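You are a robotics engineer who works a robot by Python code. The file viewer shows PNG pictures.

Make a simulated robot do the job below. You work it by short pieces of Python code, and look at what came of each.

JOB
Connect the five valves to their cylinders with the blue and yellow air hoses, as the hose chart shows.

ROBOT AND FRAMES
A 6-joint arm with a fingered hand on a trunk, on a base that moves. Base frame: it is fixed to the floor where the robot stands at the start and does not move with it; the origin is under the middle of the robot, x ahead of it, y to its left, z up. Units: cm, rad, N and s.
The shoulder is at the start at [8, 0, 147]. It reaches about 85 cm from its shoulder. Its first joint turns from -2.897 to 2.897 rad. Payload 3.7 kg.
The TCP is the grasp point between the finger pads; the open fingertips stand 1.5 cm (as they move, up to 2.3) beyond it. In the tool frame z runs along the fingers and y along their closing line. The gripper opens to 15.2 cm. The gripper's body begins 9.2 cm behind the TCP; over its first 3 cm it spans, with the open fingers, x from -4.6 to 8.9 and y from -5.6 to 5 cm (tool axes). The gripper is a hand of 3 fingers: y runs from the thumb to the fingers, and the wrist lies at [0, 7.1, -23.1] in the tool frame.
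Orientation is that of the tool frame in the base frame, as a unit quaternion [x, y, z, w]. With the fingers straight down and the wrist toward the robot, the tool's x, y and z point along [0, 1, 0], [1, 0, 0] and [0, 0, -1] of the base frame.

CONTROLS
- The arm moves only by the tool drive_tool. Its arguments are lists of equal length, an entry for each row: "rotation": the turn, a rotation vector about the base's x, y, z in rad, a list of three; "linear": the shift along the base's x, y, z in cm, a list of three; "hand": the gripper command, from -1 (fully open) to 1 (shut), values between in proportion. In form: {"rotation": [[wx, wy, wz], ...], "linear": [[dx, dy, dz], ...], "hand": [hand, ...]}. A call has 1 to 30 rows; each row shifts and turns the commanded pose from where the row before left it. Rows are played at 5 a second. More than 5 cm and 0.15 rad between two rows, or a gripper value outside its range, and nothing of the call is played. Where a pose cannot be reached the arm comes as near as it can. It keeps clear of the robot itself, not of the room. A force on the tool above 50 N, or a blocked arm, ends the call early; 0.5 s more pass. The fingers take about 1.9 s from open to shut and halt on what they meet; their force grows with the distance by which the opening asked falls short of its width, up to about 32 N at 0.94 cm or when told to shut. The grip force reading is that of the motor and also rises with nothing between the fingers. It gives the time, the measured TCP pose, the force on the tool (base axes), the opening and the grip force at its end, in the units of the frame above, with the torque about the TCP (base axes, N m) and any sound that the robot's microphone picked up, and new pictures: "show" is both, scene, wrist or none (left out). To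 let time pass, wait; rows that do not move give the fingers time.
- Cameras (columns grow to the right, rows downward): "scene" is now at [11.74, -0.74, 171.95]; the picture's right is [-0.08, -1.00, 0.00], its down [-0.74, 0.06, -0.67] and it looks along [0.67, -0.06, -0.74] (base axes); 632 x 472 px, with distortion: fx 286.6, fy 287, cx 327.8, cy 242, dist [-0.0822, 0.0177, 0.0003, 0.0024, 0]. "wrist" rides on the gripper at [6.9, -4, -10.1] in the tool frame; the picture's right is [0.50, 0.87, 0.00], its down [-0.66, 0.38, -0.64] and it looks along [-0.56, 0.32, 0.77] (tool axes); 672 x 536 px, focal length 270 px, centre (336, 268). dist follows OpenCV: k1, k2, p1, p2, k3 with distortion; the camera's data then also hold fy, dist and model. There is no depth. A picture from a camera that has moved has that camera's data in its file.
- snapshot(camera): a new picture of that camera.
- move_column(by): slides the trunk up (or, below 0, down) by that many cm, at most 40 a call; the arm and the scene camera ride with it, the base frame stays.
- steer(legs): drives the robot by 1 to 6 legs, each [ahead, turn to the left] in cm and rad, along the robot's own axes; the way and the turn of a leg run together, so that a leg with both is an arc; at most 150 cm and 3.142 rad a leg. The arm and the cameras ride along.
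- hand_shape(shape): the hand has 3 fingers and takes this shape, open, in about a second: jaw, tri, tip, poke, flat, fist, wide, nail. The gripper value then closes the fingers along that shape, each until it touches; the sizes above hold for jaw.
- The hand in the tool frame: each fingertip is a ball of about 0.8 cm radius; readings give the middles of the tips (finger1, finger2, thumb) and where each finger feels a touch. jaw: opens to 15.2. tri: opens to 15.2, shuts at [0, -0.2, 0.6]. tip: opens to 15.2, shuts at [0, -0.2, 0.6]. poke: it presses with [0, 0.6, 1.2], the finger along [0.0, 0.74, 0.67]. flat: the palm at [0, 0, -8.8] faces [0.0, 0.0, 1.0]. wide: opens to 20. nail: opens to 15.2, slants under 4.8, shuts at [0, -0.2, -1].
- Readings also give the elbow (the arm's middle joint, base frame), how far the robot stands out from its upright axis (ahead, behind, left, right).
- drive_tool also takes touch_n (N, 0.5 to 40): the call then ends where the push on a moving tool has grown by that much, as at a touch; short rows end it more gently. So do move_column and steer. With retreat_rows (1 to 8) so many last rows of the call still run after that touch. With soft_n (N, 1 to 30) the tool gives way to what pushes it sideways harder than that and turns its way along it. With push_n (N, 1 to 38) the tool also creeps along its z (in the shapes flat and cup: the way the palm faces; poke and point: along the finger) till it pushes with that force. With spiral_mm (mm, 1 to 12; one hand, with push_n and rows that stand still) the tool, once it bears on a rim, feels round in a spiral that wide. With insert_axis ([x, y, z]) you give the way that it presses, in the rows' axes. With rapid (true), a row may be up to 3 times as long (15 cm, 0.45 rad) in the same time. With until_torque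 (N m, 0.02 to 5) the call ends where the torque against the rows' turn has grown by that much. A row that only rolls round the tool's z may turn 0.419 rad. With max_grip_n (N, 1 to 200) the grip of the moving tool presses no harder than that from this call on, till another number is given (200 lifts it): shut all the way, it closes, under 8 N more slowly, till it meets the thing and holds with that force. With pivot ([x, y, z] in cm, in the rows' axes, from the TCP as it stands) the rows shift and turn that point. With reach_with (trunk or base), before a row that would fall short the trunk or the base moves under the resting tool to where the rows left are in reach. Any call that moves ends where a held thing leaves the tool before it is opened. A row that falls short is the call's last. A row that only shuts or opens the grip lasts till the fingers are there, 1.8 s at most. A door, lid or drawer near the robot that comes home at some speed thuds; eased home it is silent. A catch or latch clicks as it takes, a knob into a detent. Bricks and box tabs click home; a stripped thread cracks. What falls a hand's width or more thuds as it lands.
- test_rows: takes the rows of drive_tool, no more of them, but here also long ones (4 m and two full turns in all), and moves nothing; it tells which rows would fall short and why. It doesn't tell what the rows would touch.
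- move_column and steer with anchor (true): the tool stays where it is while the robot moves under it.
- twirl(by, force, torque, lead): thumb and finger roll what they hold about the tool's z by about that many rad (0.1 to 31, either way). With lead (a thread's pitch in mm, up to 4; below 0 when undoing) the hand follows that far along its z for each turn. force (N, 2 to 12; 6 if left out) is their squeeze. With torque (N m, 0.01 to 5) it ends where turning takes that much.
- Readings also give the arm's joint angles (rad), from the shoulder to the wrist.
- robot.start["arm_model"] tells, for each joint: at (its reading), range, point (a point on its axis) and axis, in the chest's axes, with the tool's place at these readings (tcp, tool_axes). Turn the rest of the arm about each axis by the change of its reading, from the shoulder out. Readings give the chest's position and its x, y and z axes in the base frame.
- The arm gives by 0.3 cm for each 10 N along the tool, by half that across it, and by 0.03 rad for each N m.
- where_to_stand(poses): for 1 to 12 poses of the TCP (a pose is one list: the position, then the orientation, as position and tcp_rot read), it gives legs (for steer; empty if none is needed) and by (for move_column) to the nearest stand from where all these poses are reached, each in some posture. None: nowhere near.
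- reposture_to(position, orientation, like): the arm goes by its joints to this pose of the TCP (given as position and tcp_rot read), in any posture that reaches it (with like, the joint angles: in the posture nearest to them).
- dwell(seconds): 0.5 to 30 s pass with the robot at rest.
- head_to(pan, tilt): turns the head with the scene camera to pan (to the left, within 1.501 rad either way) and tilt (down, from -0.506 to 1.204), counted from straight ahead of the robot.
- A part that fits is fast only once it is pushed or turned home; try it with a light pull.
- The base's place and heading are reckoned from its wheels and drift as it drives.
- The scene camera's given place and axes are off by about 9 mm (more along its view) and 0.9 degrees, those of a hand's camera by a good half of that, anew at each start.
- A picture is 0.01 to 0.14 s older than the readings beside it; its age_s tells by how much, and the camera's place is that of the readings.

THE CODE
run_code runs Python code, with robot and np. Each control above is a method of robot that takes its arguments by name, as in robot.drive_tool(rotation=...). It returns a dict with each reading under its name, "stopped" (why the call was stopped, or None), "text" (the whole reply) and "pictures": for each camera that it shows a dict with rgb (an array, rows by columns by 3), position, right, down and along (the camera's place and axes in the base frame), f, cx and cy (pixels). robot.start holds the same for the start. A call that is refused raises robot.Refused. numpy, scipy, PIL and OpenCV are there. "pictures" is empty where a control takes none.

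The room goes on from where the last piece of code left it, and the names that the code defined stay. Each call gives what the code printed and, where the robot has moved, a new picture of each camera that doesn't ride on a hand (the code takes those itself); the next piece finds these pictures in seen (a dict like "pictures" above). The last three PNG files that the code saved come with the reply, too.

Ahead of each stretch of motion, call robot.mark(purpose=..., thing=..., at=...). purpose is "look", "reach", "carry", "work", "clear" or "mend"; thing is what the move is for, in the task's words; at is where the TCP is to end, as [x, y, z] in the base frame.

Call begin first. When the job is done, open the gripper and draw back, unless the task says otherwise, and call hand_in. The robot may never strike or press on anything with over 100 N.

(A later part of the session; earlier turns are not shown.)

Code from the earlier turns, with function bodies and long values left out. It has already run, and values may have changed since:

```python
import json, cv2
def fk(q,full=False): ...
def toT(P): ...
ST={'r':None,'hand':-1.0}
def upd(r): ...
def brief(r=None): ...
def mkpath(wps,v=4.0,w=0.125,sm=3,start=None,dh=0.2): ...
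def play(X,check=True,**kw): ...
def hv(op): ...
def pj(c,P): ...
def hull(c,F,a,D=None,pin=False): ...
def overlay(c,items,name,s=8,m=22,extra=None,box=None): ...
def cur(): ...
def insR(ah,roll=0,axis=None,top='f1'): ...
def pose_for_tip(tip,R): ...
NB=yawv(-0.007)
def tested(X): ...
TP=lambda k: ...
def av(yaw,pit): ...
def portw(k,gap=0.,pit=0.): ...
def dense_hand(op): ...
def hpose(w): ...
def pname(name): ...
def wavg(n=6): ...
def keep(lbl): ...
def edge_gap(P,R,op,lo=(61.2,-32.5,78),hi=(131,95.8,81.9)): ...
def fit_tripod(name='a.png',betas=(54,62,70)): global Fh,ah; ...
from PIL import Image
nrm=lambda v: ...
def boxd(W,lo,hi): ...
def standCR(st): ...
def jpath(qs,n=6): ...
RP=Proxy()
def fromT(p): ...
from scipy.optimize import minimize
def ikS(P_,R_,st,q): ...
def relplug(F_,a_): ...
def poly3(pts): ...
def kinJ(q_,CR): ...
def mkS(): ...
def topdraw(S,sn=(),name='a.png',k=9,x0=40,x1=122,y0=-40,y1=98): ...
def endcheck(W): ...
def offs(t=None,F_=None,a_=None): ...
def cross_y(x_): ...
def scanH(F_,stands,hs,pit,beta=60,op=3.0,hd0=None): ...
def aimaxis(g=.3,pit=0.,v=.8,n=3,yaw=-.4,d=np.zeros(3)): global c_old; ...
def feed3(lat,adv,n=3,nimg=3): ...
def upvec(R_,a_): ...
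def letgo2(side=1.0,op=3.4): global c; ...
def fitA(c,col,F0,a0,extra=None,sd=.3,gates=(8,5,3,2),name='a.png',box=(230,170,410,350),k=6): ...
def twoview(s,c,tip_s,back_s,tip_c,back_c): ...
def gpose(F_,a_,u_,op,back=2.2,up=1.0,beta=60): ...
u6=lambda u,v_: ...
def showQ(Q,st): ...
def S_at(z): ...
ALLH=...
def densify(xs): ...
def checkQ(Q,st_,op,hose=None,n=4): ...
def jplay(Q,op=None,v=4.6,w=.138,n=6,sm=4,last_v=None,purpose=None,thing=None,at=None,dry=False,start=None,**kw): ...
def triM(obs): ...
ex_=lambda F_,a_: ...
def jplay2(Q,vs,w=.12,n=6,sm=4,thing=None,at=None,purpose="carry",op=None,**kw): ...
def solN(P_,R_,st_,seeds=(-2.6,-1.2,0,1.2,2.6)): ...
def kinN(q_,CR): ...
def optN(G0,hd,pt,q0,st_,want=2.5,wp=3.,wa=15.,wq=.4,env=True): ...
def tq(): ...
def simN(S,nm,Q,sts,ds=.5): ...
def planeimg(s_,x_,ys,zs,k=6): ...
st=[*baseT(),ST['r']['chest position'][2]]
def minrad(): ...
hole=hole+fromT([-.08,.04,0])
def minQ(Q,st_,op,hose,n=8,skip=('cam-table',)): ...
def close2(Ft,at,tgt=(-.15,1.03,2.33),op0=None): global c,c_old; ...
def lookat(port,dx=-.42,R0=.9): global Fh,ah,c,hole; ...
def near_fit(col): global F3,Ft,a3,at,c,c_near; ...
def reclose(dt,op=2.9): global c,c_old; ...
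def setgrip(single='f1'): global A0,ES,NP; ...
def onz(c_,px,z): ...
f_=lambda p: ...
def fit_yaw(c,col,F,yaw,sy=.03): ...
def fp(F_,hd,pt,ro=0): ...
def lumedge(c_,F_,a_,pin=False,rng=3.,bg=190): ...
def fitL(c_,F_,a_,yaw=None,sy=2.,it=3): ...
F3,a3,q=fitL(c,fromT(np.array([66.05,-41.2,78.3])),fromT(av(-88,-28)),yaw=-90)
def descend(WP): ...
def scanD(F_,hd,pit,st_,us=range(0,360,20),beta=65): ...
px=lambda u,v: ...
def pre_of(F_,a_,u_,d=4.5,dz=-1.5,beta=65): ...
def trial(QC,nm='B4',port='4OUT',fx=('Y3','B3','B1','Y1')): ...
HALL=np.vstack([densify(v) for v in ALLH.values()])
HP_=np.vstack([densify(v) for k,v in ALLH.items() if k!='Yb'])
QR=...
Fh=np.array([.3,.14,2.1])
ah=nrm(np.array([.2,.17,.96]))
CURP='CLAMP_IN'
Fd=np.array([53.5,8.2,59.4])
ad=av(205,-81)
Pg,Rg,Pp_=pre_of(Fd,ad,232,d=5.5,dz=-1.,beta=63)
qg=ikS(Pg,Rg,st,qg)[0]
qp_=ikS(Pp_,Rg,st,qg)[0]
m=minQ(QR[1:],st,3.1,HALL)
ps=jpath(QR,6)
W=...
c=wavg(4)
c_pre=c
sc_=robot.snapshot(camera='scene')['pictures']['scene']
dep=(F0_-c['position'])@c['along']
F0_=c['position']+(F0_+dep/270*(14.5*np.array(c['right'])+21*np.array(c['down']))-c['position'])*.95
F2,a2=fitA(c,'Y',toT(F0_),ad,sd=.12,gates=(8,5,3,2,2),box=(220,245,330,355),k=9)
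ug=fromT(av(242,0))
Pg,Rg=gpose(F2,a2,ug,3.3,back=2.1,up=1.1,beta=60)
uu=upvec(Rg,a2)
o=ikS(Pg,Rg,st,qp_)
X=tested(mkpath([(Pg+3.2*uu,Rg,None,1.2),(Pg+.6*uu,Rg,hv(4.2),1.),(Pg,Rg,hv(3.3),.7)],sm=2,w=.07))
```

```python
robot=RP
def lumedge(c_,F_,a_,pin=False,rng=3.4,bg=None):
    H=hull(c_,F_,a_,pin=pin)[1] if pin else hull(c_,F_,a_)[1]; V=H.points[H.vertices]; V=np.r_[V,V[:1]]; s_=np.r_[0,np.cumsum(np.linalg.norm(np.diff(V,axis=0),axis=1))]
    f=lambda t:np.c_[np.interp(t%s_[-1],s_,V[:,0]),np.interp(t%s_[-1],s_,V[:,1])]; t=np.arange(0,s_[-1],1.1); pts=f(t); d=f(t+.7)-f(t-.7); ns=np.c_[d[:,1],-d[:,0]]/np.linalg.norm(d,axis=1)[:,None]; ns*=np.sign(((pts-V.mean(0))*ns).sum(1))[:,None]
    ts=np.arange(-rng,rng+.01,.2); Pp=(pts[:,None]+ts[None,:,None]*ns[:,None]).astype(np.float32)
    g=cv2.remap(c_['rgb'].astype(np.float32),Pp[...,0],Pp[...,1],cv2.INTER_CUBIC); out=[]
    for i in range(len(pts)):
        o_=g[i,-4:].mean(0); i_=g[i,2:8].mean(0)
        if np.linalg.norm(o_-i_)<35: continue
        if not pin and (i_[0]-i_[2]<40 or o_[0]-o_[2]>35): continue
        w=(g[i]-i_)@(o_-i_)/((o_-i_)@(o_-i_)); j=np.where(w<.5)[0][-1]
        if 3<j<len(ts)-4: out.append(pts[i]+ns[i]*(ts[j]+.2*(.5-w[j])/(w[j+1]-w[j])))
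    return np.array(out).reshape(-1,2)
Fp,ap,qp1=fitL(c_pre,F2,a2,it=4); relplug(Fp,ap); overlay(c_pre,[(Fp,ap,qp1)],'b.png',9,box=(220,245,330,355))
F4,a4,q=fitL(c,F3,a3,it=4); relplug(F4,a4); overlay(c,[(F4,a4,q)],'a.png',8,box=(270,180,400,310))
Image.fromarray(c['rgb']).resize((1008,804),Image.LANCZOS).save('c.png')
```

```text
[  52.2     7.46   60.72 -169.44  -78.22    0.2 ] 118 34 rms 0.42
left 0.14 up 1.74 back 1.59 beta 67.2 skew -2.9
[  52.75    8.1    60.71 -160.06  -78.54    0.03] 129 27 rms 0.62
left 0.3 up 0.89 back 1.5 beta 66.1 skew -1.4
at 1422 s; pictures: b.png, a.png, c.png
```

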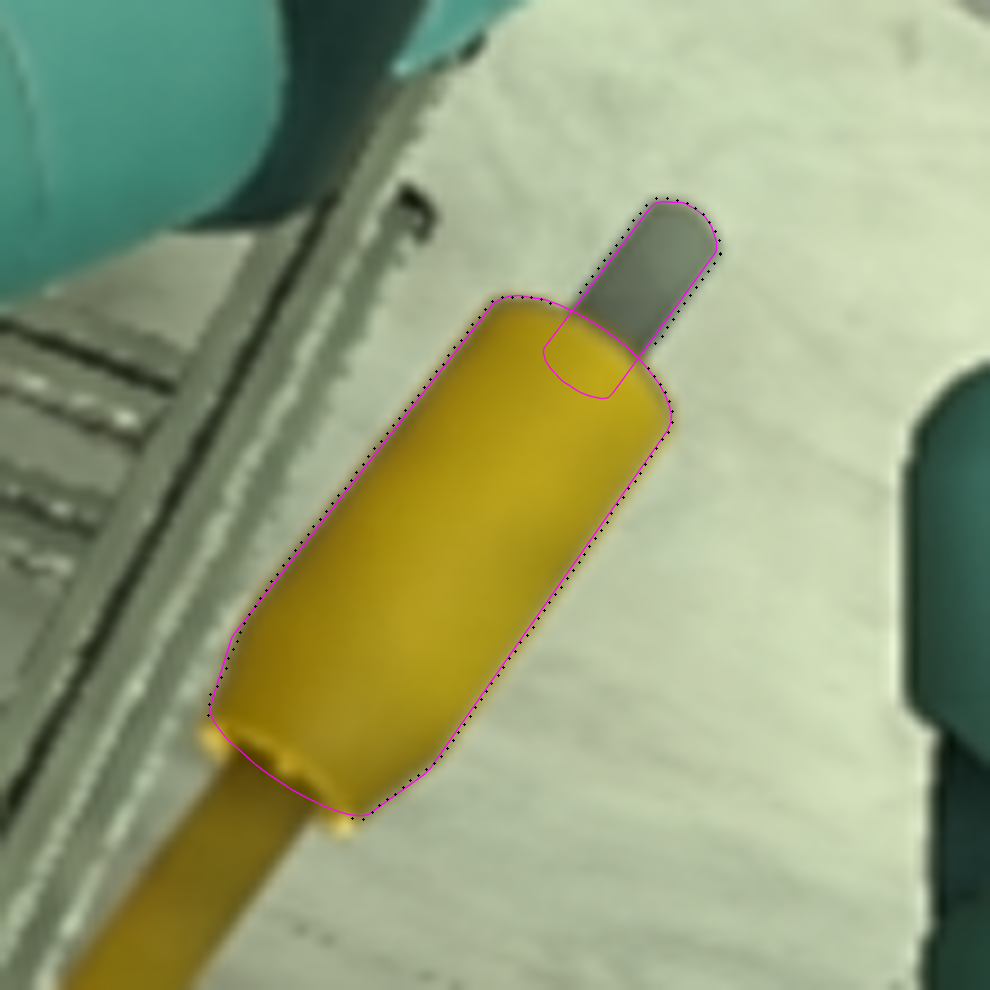

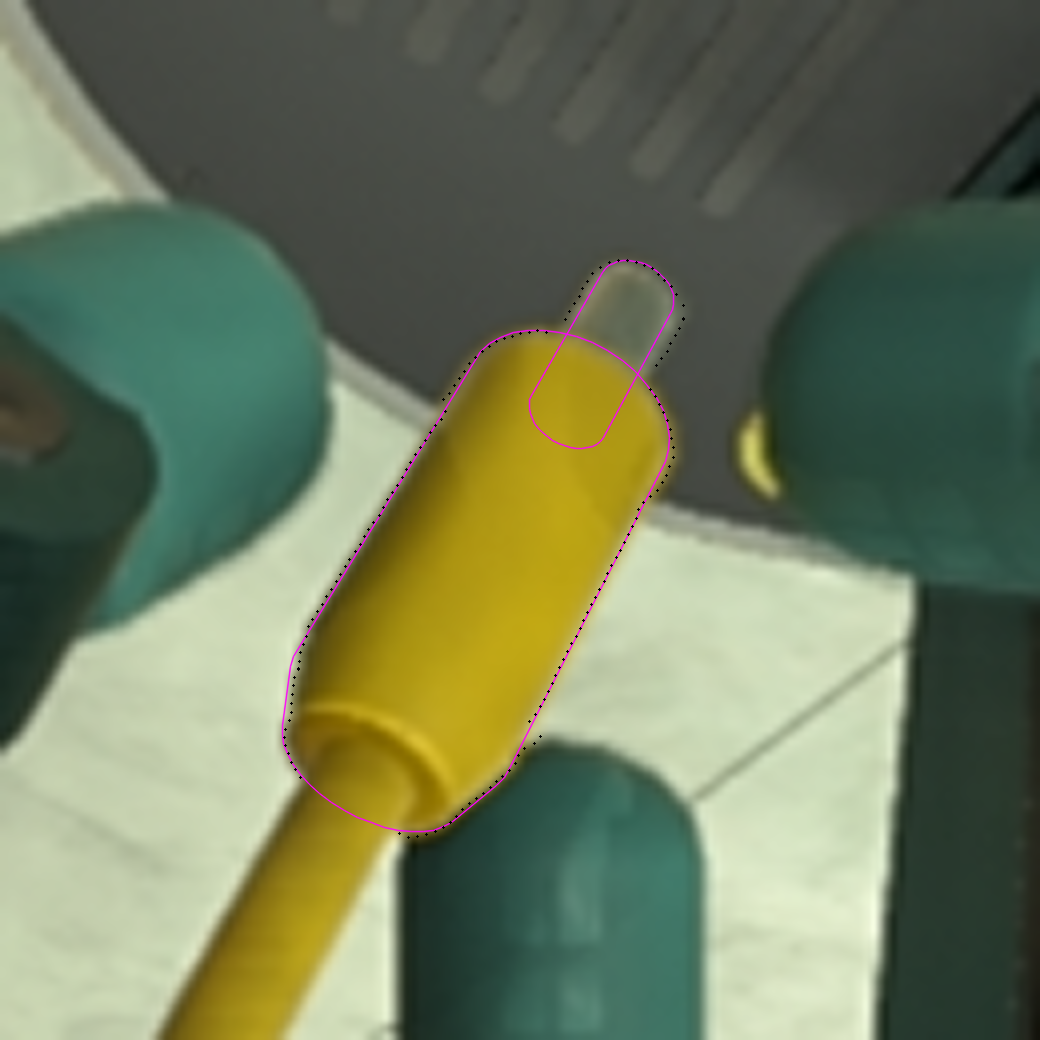

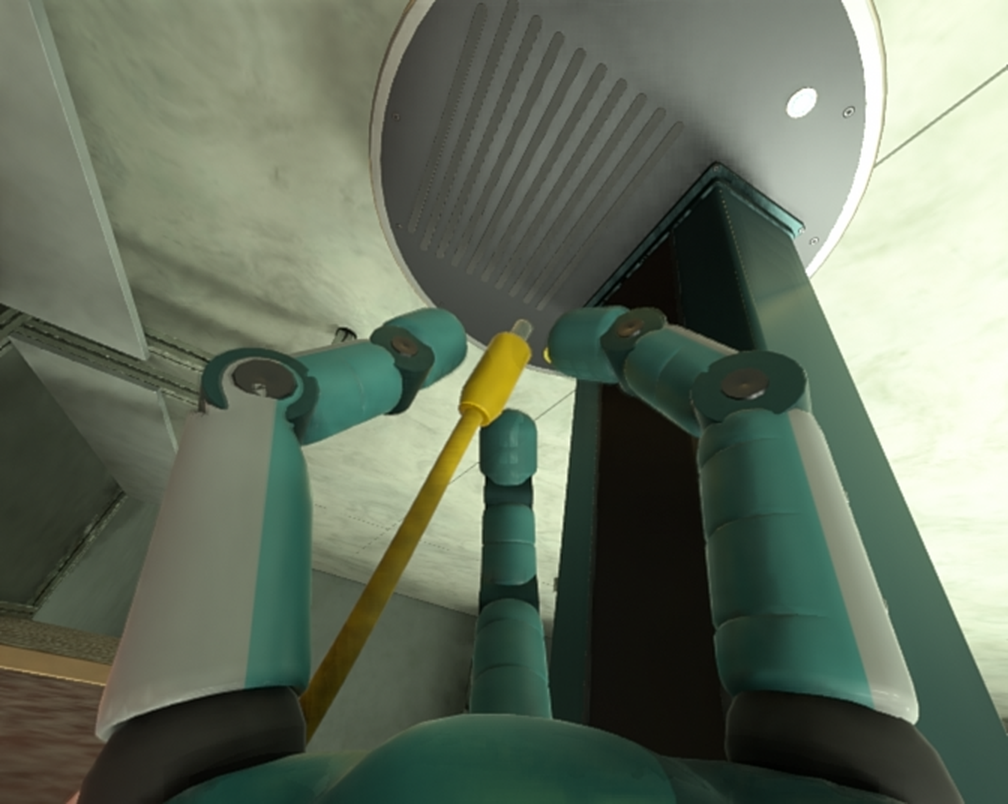

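```python
robot=RP
Pg,Rg=gpose(Fp,ap,ug,3.3,back=2.15,up=1.15,beta=57); o=ikS(Pg,Rg,st,qp_); print(o,edge_gap(Pg,Rg,3.3),toT(Pg-cur()[0])); assert o[0][1]>-.29
robot.mark(purpose="reach",thing="the free end of the yellow hose from valve 4",at=Pg.tolist())
X=tested(mkpath([(Pg,Rg,None,.6)],sm=2,w=.06)); r=play(X); brief()
c=wavg(4); F4,a4,q=fitL(c,Fp,ap,it=5); relplug(F4,a4); overlay(c,[(F4,a4,q)],'a.png',8,box=(270,180,400,310))
t1=triM([('c',c_pre,pj(c_pre,Fp+1.3*ap)[0]),('c',c,pj(c,F4+1.3*a4)[0])]); t2=triM([('c',c_pre,pj(c_pre,Fp-2.86*ap)[0]),('c',c,pj(c,F4-2.86*a4)[0])]); print(np.linalg.norm(t1-t2)); relplug(fromT(t2+2.86*nrm(t1-t2)),fromT(nrm(t1-t2)))
```

```text
(array([ 1.87, -0.07,  1.34,  0.67, -1.85,  1.5 ]), np.float64(0.0), 'cam-table', np.float64(-14.6)) (np.float64(6.14), 27) [-0.01 -0.77  0.41]
t 1423.4 stop None P [52.731, -4.855, 62.63] F [-0.1, 0.1, 0.4] w 3.24 ff 0.0 q [1.869, -0.08, 0.0, 1.347, 0.677, -1.848, 1.499] chest z 128.1
   fingertips [[2.04, 1.24, 0.58], [-2.12, 1.17, 0.61], [0.03, -2.48, 0.57]]
   joints allow a turn about the tool's z of [1.396, -0.349]
[  53.25    5.26   62.82 -148.56  -60.79   -0.  ] 72 37 rms 1.2
left 1.26 up 2.89 back 0.63 beta 39.5 skew -6.3
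[51.92  7.07 59.71] [0.04, 0.04]
[53.22 15.7  61.22] [0.38, 0.38]
8.855508574726555
left -1.49 up 2.4 back -3.95 beta -18.3 skew 20.3
at 1423 s; pictures: scene, a.png
```

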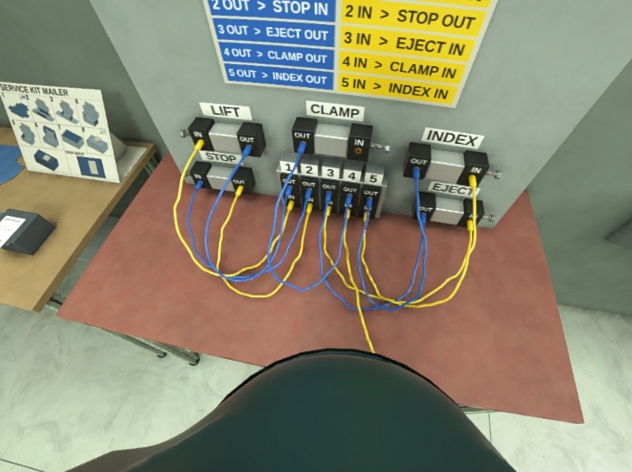

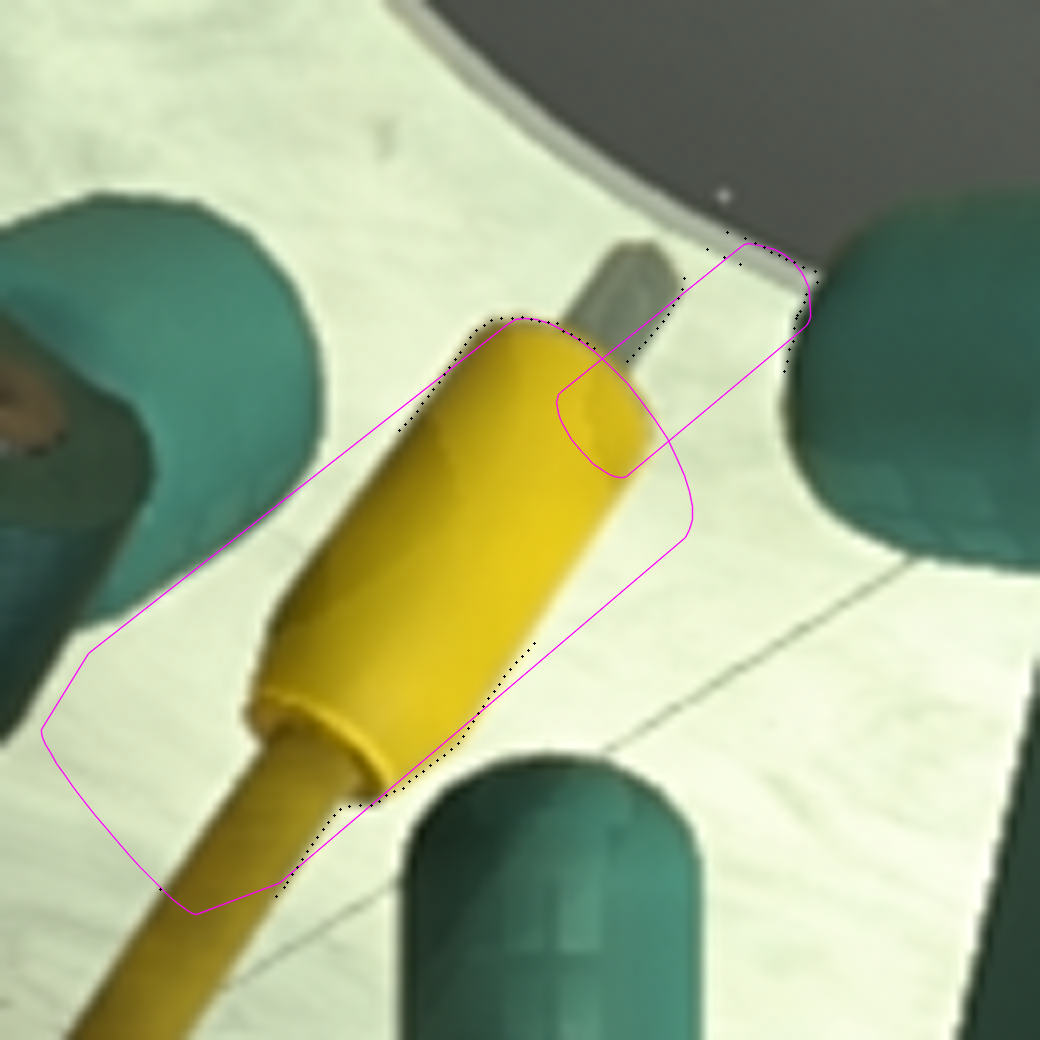

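```python
robot=RP
cp=np.array(c['position']); dep=(Fp-cp)@c['along']; p0=pj(c,Fp)[0]; tgt=np.array([270+563/8-.5,180+392/8-.5]); print(p0,tgt)
F0_=Fp+dep/270*((tgt[0]-p0[0])*np.array(c['right'])+(tgt[1]-p0[1])*np.array(c['down']))
F3,a3=fitA(c,'Y',toT(F0_),toT(ap),sd=.1,gates=(6,4,3,2),name=None); relplug(F3,a3)
F4,a4,q=fitL(c,F3,a3,it=4); relplug(F4,a4); overlay(c,[(F4,a4,q)],'a.png',8,box=(270,180,400,310))
Image.fromarray(c['rgb']).resize((1008,804),Image.LANCZOS).save('c.png')
```

```text
[353.65 229.81] [339.88 228.5 ]
[52.52  8.72 60.19] [-0.18 -0.13 -0.98] [-145.  -78.] 153 35
left -0.42 up -0.41 back 2.5 beta 53.3 skew 3.3
[  52.78    7.88   60.83 -171.5   -78.82    0.01] 129 30 rms 0.5
left 0.25 up 0.48 back 1.89 beta 57.9 skew -0.1
at 1423 s; pictures: a.png, c.png
```

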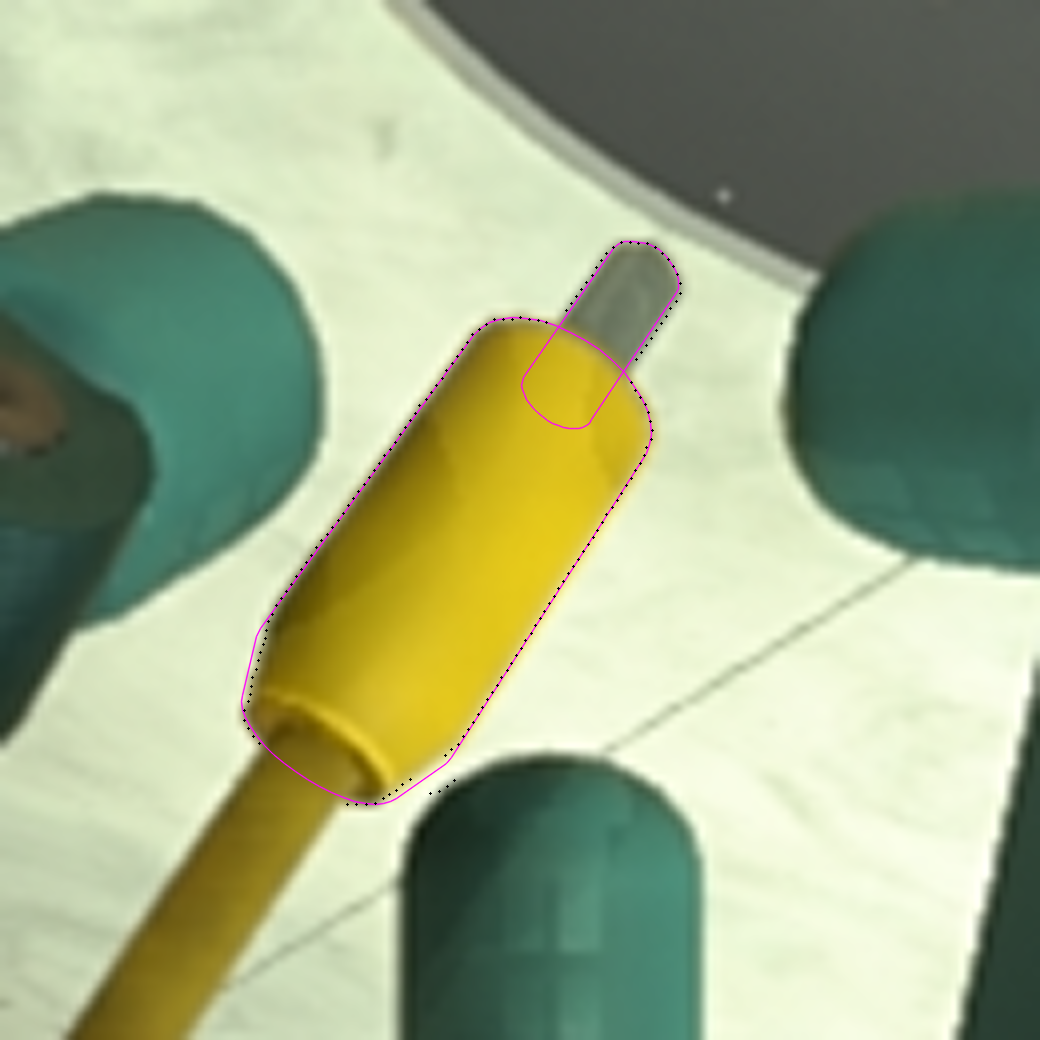

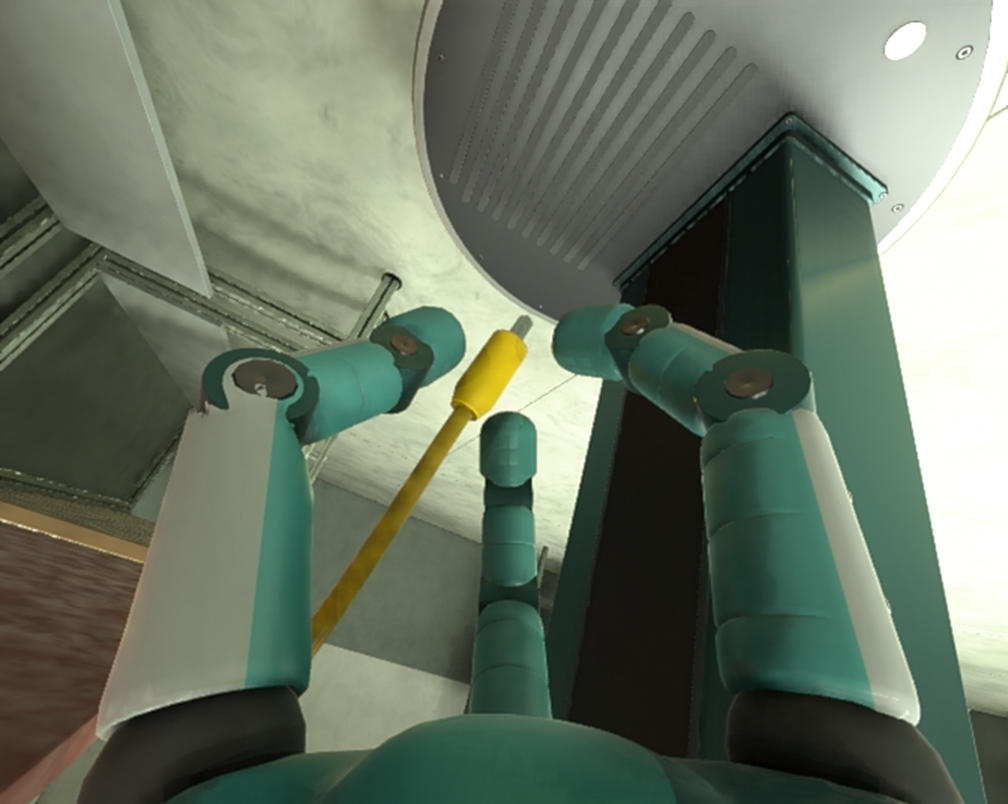

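```python
robot=RP
Fm=fromT(np.array([52.76,7.97,60.77])); l_,u_,G=relplug(Fm,a4); d=Fm-G; shift=l_*(d@l_+.1)+u_*(d@u_-1.15)+a4*(d@a4-2.22); print(toT(shift))
robot.mark(purpose="reach",thing="the free end of the yellow hose from valve 4",at=(cur()[0]+shift).tolist())
r=upd(robot.drive_tool(rotation=[[0,0,0]]*5,linear=[(shift*.6).tolist(),(shift*.4).tolist()]+[[0,0,0]]*3,hand=[ST['hand'],ST['hand'],hv(2.3),hv(1.6),hv(1.6)],max_grip_n=14)); ST['hand']=hv(1.6); brief(); tq()
c=wavg(4); c_old=c; fit_tripod(betas=(60,68,76)); keep('tripod'); print(offs(),((Fh-np.array(ST['r']['fingertips']))@ah).round(2))
```

```text
left 0.2 up 0.4 back 1.94 beta 57.9 skew -0.1
[0.65 0.54 0.14]
t 1425.7 stop None P [53.436, -4.475, 62.84] F [0.2, 0.1, 1.2] w 1.77 ff 7.1 q [1.841, -0.098, 0.0, 1.372, 0.689, -1.841, 1.529] chest z 128.1
   mean force [-0.0, 0.1, 0.12]
   fingertips [[1.09, 0.6, 0.47], [-1.23, 0.71, 0.46], [0.09, -1.42, 0.49]]
   touch [[0.57, 0.28, 0.62], [-0.73, 0.31, 0.32], [-0.1, -0.84, 0.39]]
   joints allow a turn about the tool's z of [1.396, -0.349]
rad [1.24 1.42 1.42] dir [[-0.52, -0.32, 0.15], [0.5, -0.4, -0.14], [-0.19, 0.58, -0.1]] ff 7.1
inhand F [0.36 0.38 1.87] a [0.31 0.28 0.91] beta 65.7 lat -5.1 d [1.26 1.34 1.35] back [0.99 1.68 1.85] n 68 11 rms 0.38
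d23 2.51 offset(touch) 0.21 offset(fit) 0.49 top 1.24 True
world [52.9   8.32 60.99] [146.18 -75.4 ]
[0.49 0.78 0.68] [0.99 1.68 1.85]
at 1426 s; pictures: scene, a.png
```

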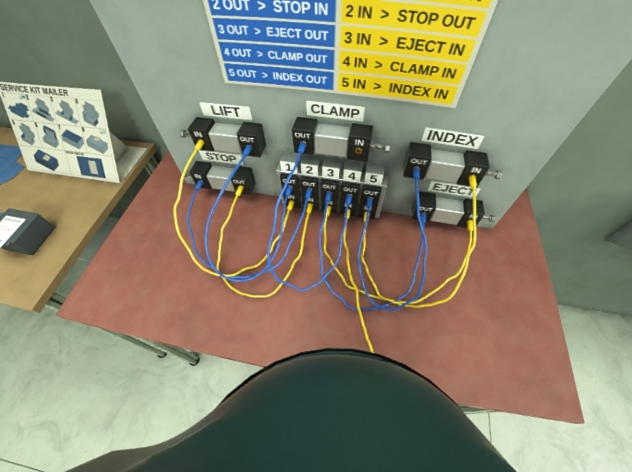

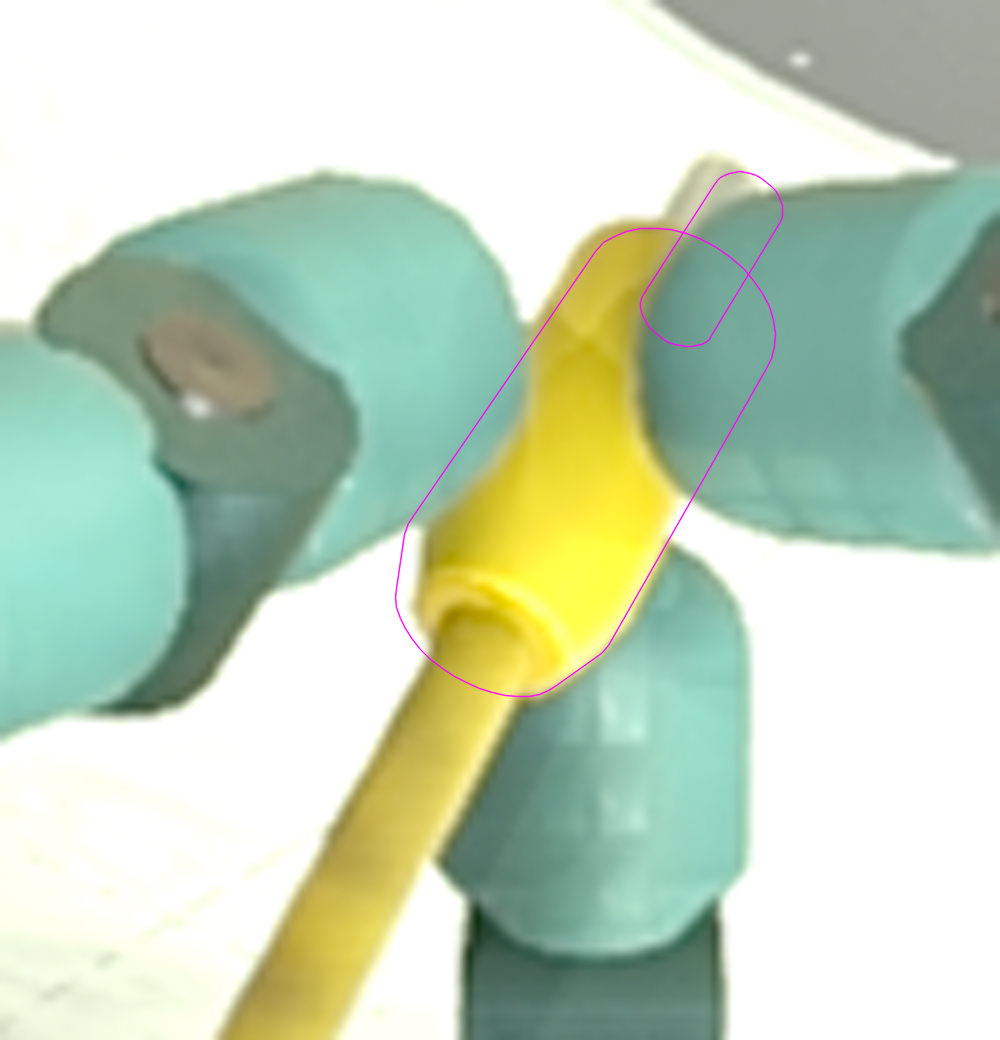

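```python
robot=RP
Fh=np.array([.33,.28,1.98]); ah=nrm(np.array([.25,.22,.94]))
q0=np.array(ST['r']['joint angles'])[[0,1,3,4,5,6]]
pp=[TP('4IN')+[-.5,0,0],TP('4IN')+[-5,0,-.1],np.array([90,23,85.]),np.array([82,20.5,85.2]),np.array([76.6,18,84.8]),np.array([69.3,14.7,83]),np.array([62.5,11.8,82.3]),np.array([58,10,79.8]),np.array([55.3,8.9,73]),np.array([52.9,8.2,61])]
ALLH['Yb']=poly3([p.tolist() for p in pp])
def optT(G0,hd,pt,q0,st_,wp=2.5,wa=15.,wr=120.,wq=1.,gap=5.):
    CR=standCR(st_); a0=av(hd,pt); q0=np.array(q0,float); G0=np.array(G0,float); hp=dense_hand(1.3)
    def ht(v):
        P_,Rt=fk(v); Wh=toT(CR[0]+(P_+hp[:,:3]@Rt.T)@CR[1].T); return (boxd(Wh,(61,-33.3,74),(130.5,95.5,81.9))-hp[:,3]).min()
    def cost(v):
        G,a_,ro=kinJ(v,CR); return (((G-G0)/wp)**2).sum()+(np.degrees(np.linalg.norm(a_-a0))/wa)**2+(ro/wr)**2+wq*((v-q0)**2).sum()
    o=minimize(cost,q0,method='SLSQP',bounds=[(-2.3,2.3),(-.27,2.0),(.55,2.48),(-2.2,2.2),(-1.92,-.3),(-2.9,2.9)],constraints=[dict(type='ineq',fun=lambda v:np.array([ht(v)-gap]))],options=dict(maxiter=50,eps=2e-3,ftol=.003)); return o.x
wE=portw('CLAMP_IN',3.8,-1.5)+[-.4,0,1.,0,0]; PE,RE=hpose(wE); qE=ikS(PE,RE,st,np.array([.27,.22,2.34,.86,-1.65,.79]))[0]; print(qE)
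QY=[q0]
for G_,hd_,pt_,qs_ in (((52,-2,73),-95,-55,[1.9,-.2,1.85,.7,-1.7,1.2]),((54,-11,87),-92,-22,[1.75,-.25,2.25,.6,-1.6,1.]),((66,-16,99),-72,0,[1.4,-.1,2.42,.55,-1.55,.7]),((81,-8,108),-42,6,[1.1,.1,2.45,.8,-1.65,.6]),((94,14,112),-10,0,[.6,.3,2.48,.95,-1.8,.8])):
    QY.append(optT(G_,hd_,pt_,qs_,st))
QY.append(qE); Sy,sn=trial(QY,'Yb','4IN',('B1','Y1','B2','Y2','B4')); topdraw(Sy,sn)
```

```text
[ 0.22  0.37  2.35  0.81 -1.89  1.07]
1 [51. -2. 73.] [-92. -57.] load [36. -9. -8. 76. 22.] tail [105.8  25.3  86. ] [0. 0.]
2 [ 54. -11.  87.] [-93. -23.] load [ 27.  10. -36. 186. -93.] tail [105.8  25.3  86. ] [0. 0.]
3 [ 66. -17.  98.] [-72.   1.] load [-11.  12. -40. 194. -97.] tail [105.8  25.3  86. ] [0. 0.]
4 [ 81.  -8. 108.] [-41.   9.] load [-10.   9. -39. 201. -77.] tail [105.8  25.3  86. ] [0. 0.]
5 [ 94.  14. 112.] [-9.  3.] load [ -6.  -8. -36. 200.  76.] tail [105.8  25.3  86. ] [0. 0.]
6 [ 99.  24. 109.] [-0. -2.] load [ -7.  -8. -33. 174.  80.] tail [105.8  25.3  86. ] [0. 0.]
[ 2.11 -0.27  1.96  0.86 -1.92  1.01] [51. -2. 73.] [-92. -57.] 20 armT,handT,hand-hose,arm-hose,env [  8.4   2.8  25.8  24.5 -10.6] cam-table
[ 1.72 -0.27  2.42  0.62 -1.76  0.9 ] [ 54. -11.  87.] [-93. -23.] -5 armT,handT,hand-hose,arm-hose,env [ 9.6  4.  20.8 25.1  4.5] cam-table
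[ 1.49 -0.13  2.43  0.78 -1.56  0.73] [ 66. -17.  98.] [-72.   1.] 0 armT,handT,hand-hose,arm-hose,env [10.6  6.6 17.9 24.3 10.6] arm-table
[ 1.2   0.1   2.48  1.05 -1.75  0.81] [ 81.  -8. 108.] [-41.   9.] 3 armT,handT,hand-hose,arm-hose,env [ 9.5 16.6 11.2 22.3  9.5] arm-table
[ 0.58  0.35  2.48  1.06 -1.92  1.11] [ 94.  14. 112.] [-9.  3.] 4 armT,handT,hand-hose,arm-hose,env [ 9.4 24.   7.  14.7  7.2] hand-cyl
[ 0.22  0.37  2.35  0.81 -1.89  1.07] [ 99.  24. 109.] [-0. -2.] 0 armT,handT,hand-hose,arm-hose,env [11.2 25.1  7.  13.9  2.2] hand-cyl
[2.8 7. ]
at 1426 s; pictures: a.png
```

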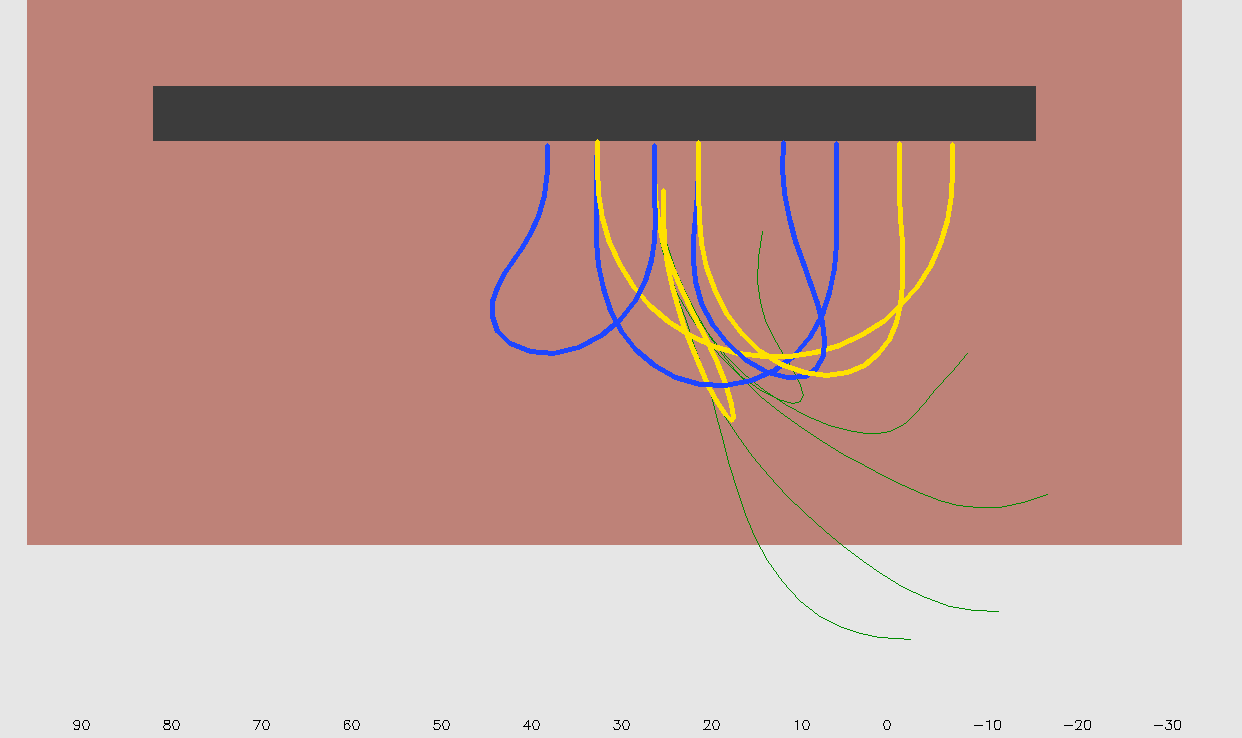

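```python
robot=RP
qi=optT((50.5,4,67),-110,-75,(q0+QY[1])/2,st,gap=5.5); q1_=optT((50,-2.5,74),-95,-55,QY[1],st,gap=5.8)
ah=nrm(np.array([.19,.17,.97])); Fh=np.array([.3,.2,2.0])
wE=portw('CLAMP_IN',3.9,-1.5)+[-.4,0,1.,0,0]; PE,RE=hpose(wE); qE=ikS(PE,RE,st,qE)[0]
QZ=[q0,qi,q1_]+QY[2:-1]+[qE]; checkQ(QZ,st,1.3,HP_); m=minQ(QZ[:-1],st,1.3,HP_); print(m); assert m.min()>=3
ST['hand']=1.
r=jplay2(QZ,[1.8,2.2,2.5,2.8,2.8,2.6,1.6],thing=pname('CLAMP_IN')); tq()
lookat('CLAMP_IN')
```

```text
[ 2.09 -0.26  1.76  0.73 -1.89  1.18] [51.  4. 67.] [-104.  -80.] 14 armT,handT,hand-hose,arm-hose,env [  8.3   3.6  26.4  24.6 -12.4] cam-table
[ 2.1  -0.27  2.01  0.83 -1.92  1.01] [50. -3. 74.] [-92. -59.] 19 armT,handT,hand-hose,arm-hose,env [ 9.2  5.4 26.3 24.5 -3.7] cam-table
[ 1.72 -0.27  2.42  0.62 -1.76  0.9 ] [ 54. -11.  87.] [-92. -28.] -5 armT,handT,hand-hose,arm-hose,env [ 9.7  4.3 20.8 25.1  5.3] cam-table
[ 1.49 -0.13  2.43  0.78 -1.56  0.73] [ 66. -17.  98.] [-71.  -3.] 1 armT,handT,hand-hose,arm-hose,env [10.6  6.6 17.9 24.3 10.6] arm-table
[ 1.2   0.1   2.48  1.05 -1.75  0.81] [ 81.  -8. 108.] [-40.   4.] 4 armT,handT,hand-hose,arm-hose,env [ 9.5 16.6 11.2 22.3  9.5] arm-table
[ 0.58  0.35  2.48  1.06 -1.92  1.11] [ 94.  14. 112.] [-7. -2.] 4 armT,handT,hand-hose,arm-hose,env [ 9.4 24.   7.  14.7  7.2] hand-cyl
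[ 0.21  0.3   2.37  0.77 -1.79  0.98] [ 99.  24. 109.] [-0. -2.] 0 armT,handT,hand-hose,arm-hose,env [10.5 24.6  7.  14.7  2.5] hand-cyl
[3.6 7. ]
rows 49
t 1436.5 stop None P [101.444, 1.112, 108.73] F [-0.31, 0.5, 0.0] w 1.79 ff 13.7 q [0.215, 0.3, 0.0, 2.367, 0.78, -1.784, 0.976] chest z 128.1
   fingertips [[1.01, 0.58, 0.4], [-1.21, 0.77, 0.32], [0.02, -1.33, 0.36]]
   touch [[0.44, 0.33, 0.59], [-0.7, 0.29, 0.3], [-0.05, -0.79, 0.33]]
   joints allow a turn about the tool's z of [1.745, -0.349]
rad [1.16 1.43 1.33] dir [[-0.57, -0.25, 0.19], [0.51, -0.48, -0.02], [-0.07, 0.54, -0.03]] ff 13.7
inhand F [0.18 0.2  2.15] a [0.19 0.13 0.97] beta 76.6 lat -0.7 d [1.29 1.3  1.31] back [1.49 1.98 1.97] n 54 16 rms 0.47
hole [105.87  24.18 107.85] [-0.42 -0.1   0.3 ] tip-hole [-3.99  0.13  0.47] axis [ 1.    0.04 -0.04]
at 1437 s; pictures: scene, a.png, b.png
```

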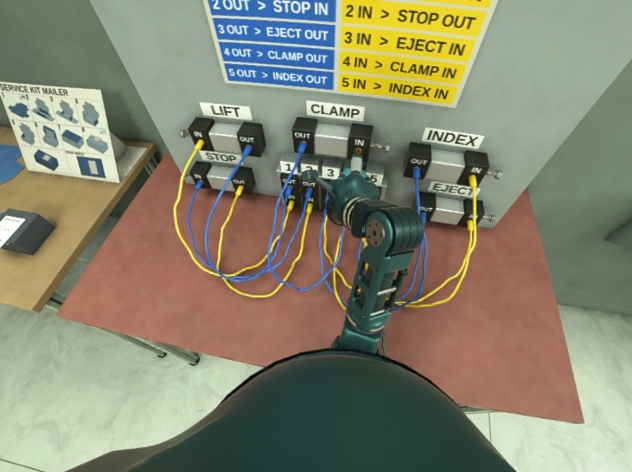

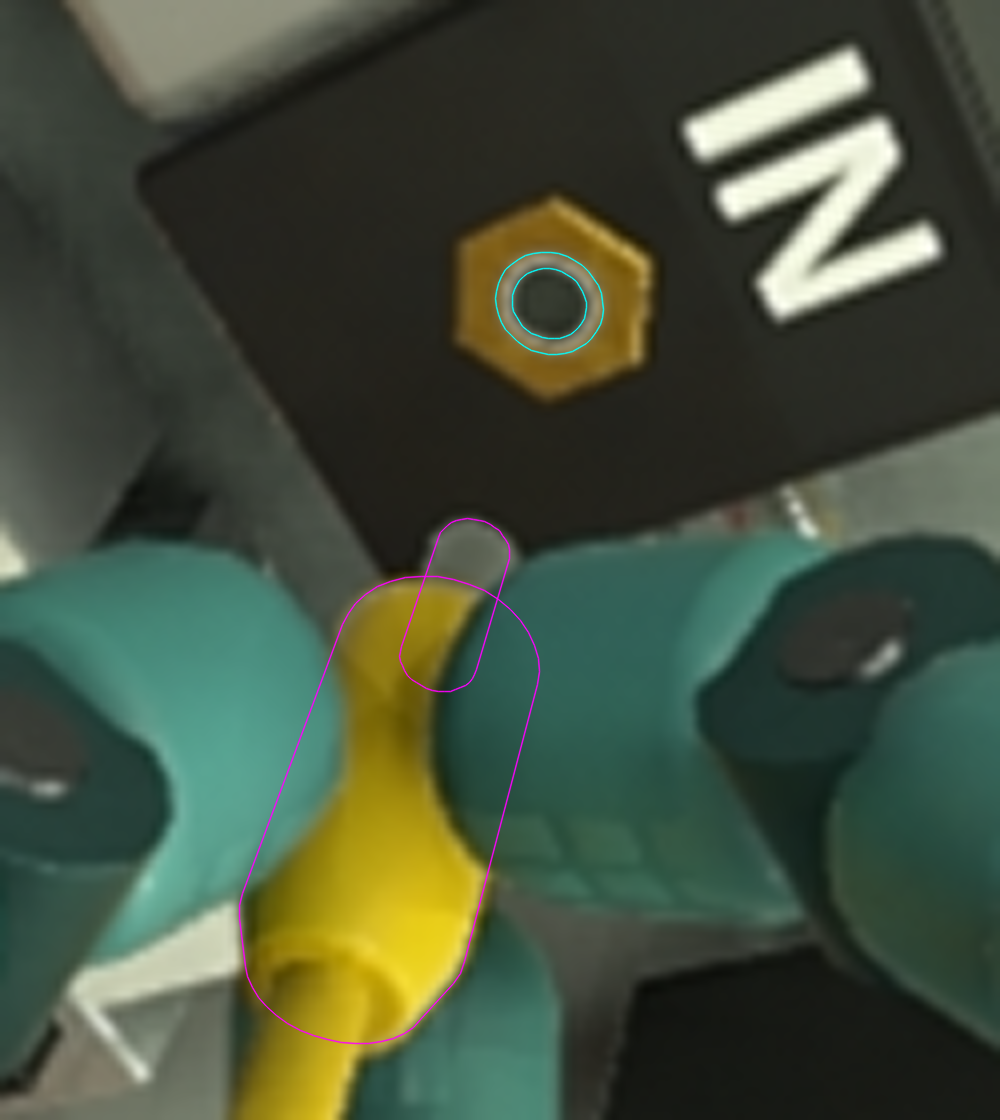

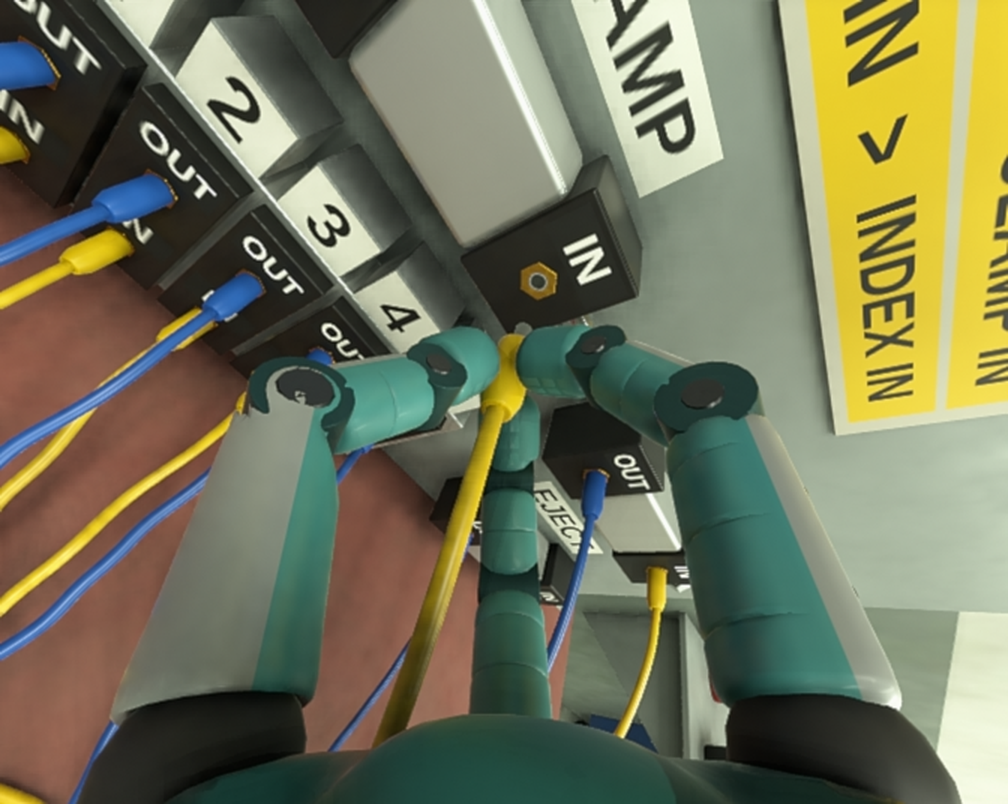

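```python
robot=RP
Ri=insR(ah,0.,fromT(av(-.4,-1.)))
robot.mark(purpose="carry",thing=pname(CURP),at=pose_for_tip(hole-.35*NB,Ri).tolist())
aimaxis(.35,-1.)
```

```text
t 1438.0 stop None P [104.976, 0.24, 108.15] F [-0.2, -0.1, -0.4] w 1.79 ff 13.4 q [0.164, 0.339, 0.0, 2.243, 0.681, -1.679, 0.935] chest z 128.1
   fingertips [[1.01, 0.58, 0.4], [-1.21, 0.77, 0.32], [0.02, -1.33, 0.36]]
   touch [[0.51, 0.27, 0.61], [-0.68, 0.33, 0.33], [-0.09, -0.77, 0.3]]
   joints allow a turn about the tool's z of [1.745, -0.698]
inhand F [0.16 0.2  2.13] a [0.19 0.13 0.97] beta 76.6 lat -1.2 d [1.3 1.3 1.3] back [1.47 1.95 1.96] n 48 0 rms 0.21
t 1438.0 hole [105.87  24.18 107.83] px [349.19 213.24] tip-hole [-0.33 -0.09  0.  ] px [-0.41  4.75] axis [ 1.   -0.02 -0.02] F [-0.17 -0.14 -0.4 ]
d23 2.43 offset(touch) 0.21 offset(fit) 0.46 top 1.16 True
[0.46 0.77 0.71]
at 1438 s; pictures: scene, a.png
```

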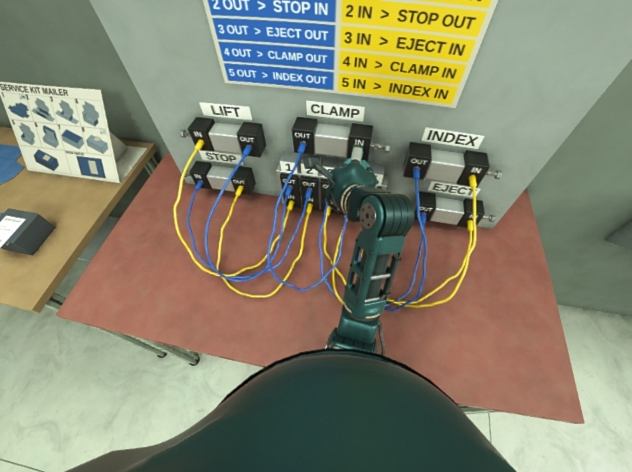

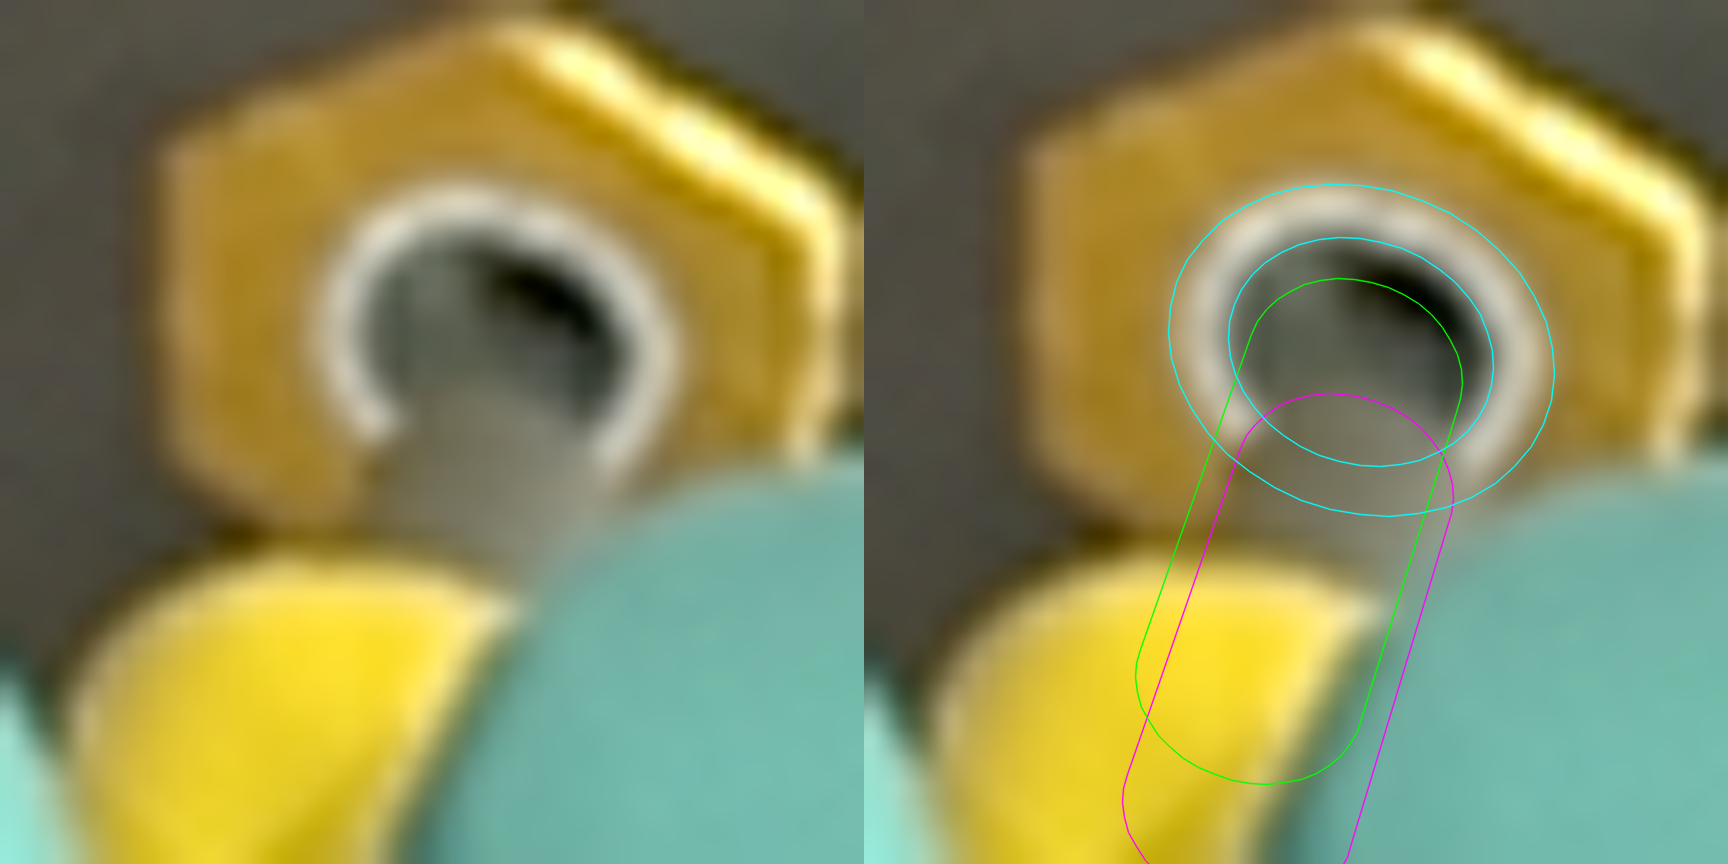

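```python
robot=RP
robot.mark(purpose="work",thing="plug in: "+pname(CURP),at=(cur()[0]+.68*NB).tolist())
feed3((.08,-.05),.68)
```

```text
t 1439.3 stop None P [105.686, 0.29, 108.15] F [-2.6, -0.14, -0.3] w 1.79 ff 13.8 q [0.155, 0.351, 0.0, 2.215, 0.672, -1.663, 0.929] chest z 128.1
   fingertips [[1.01, 0.58, 0.4], [-1.21, 0.77, 0.32], [0.02, -1.33, 0.36]]
   touch [[0.49, 0.32, 0.55], [-0.68, 0.3, 0.35], [-0.08, -0.83, 0.33]]
   joints allow a turn about the tool's z of [1.745, -0.698]
inhand F [0.13 0.23 2.14] a [0.17 0.15 0.97] beta 77.1 lat -2.2 d [1.3 1.3 1.3] back [1.49 1.93 1.98] n 52 0 rms 0.28
t 1439.3 hole [105.87  24.22 107.89] px [349.54 221.71] tip-hole [ 0.34 -0.02 -0.12] px [-0.51 -2.76] axis [ 1.   -0.04 -0.03] F [-2.5  -0.73 -0.3 ]
d23 2.43 offset(touch) 0.19 offset(fit) 0.46 top 1.16 True
[0.46 0.77 0.7 ]
at 1439 s; pictures: scene, a.png
```

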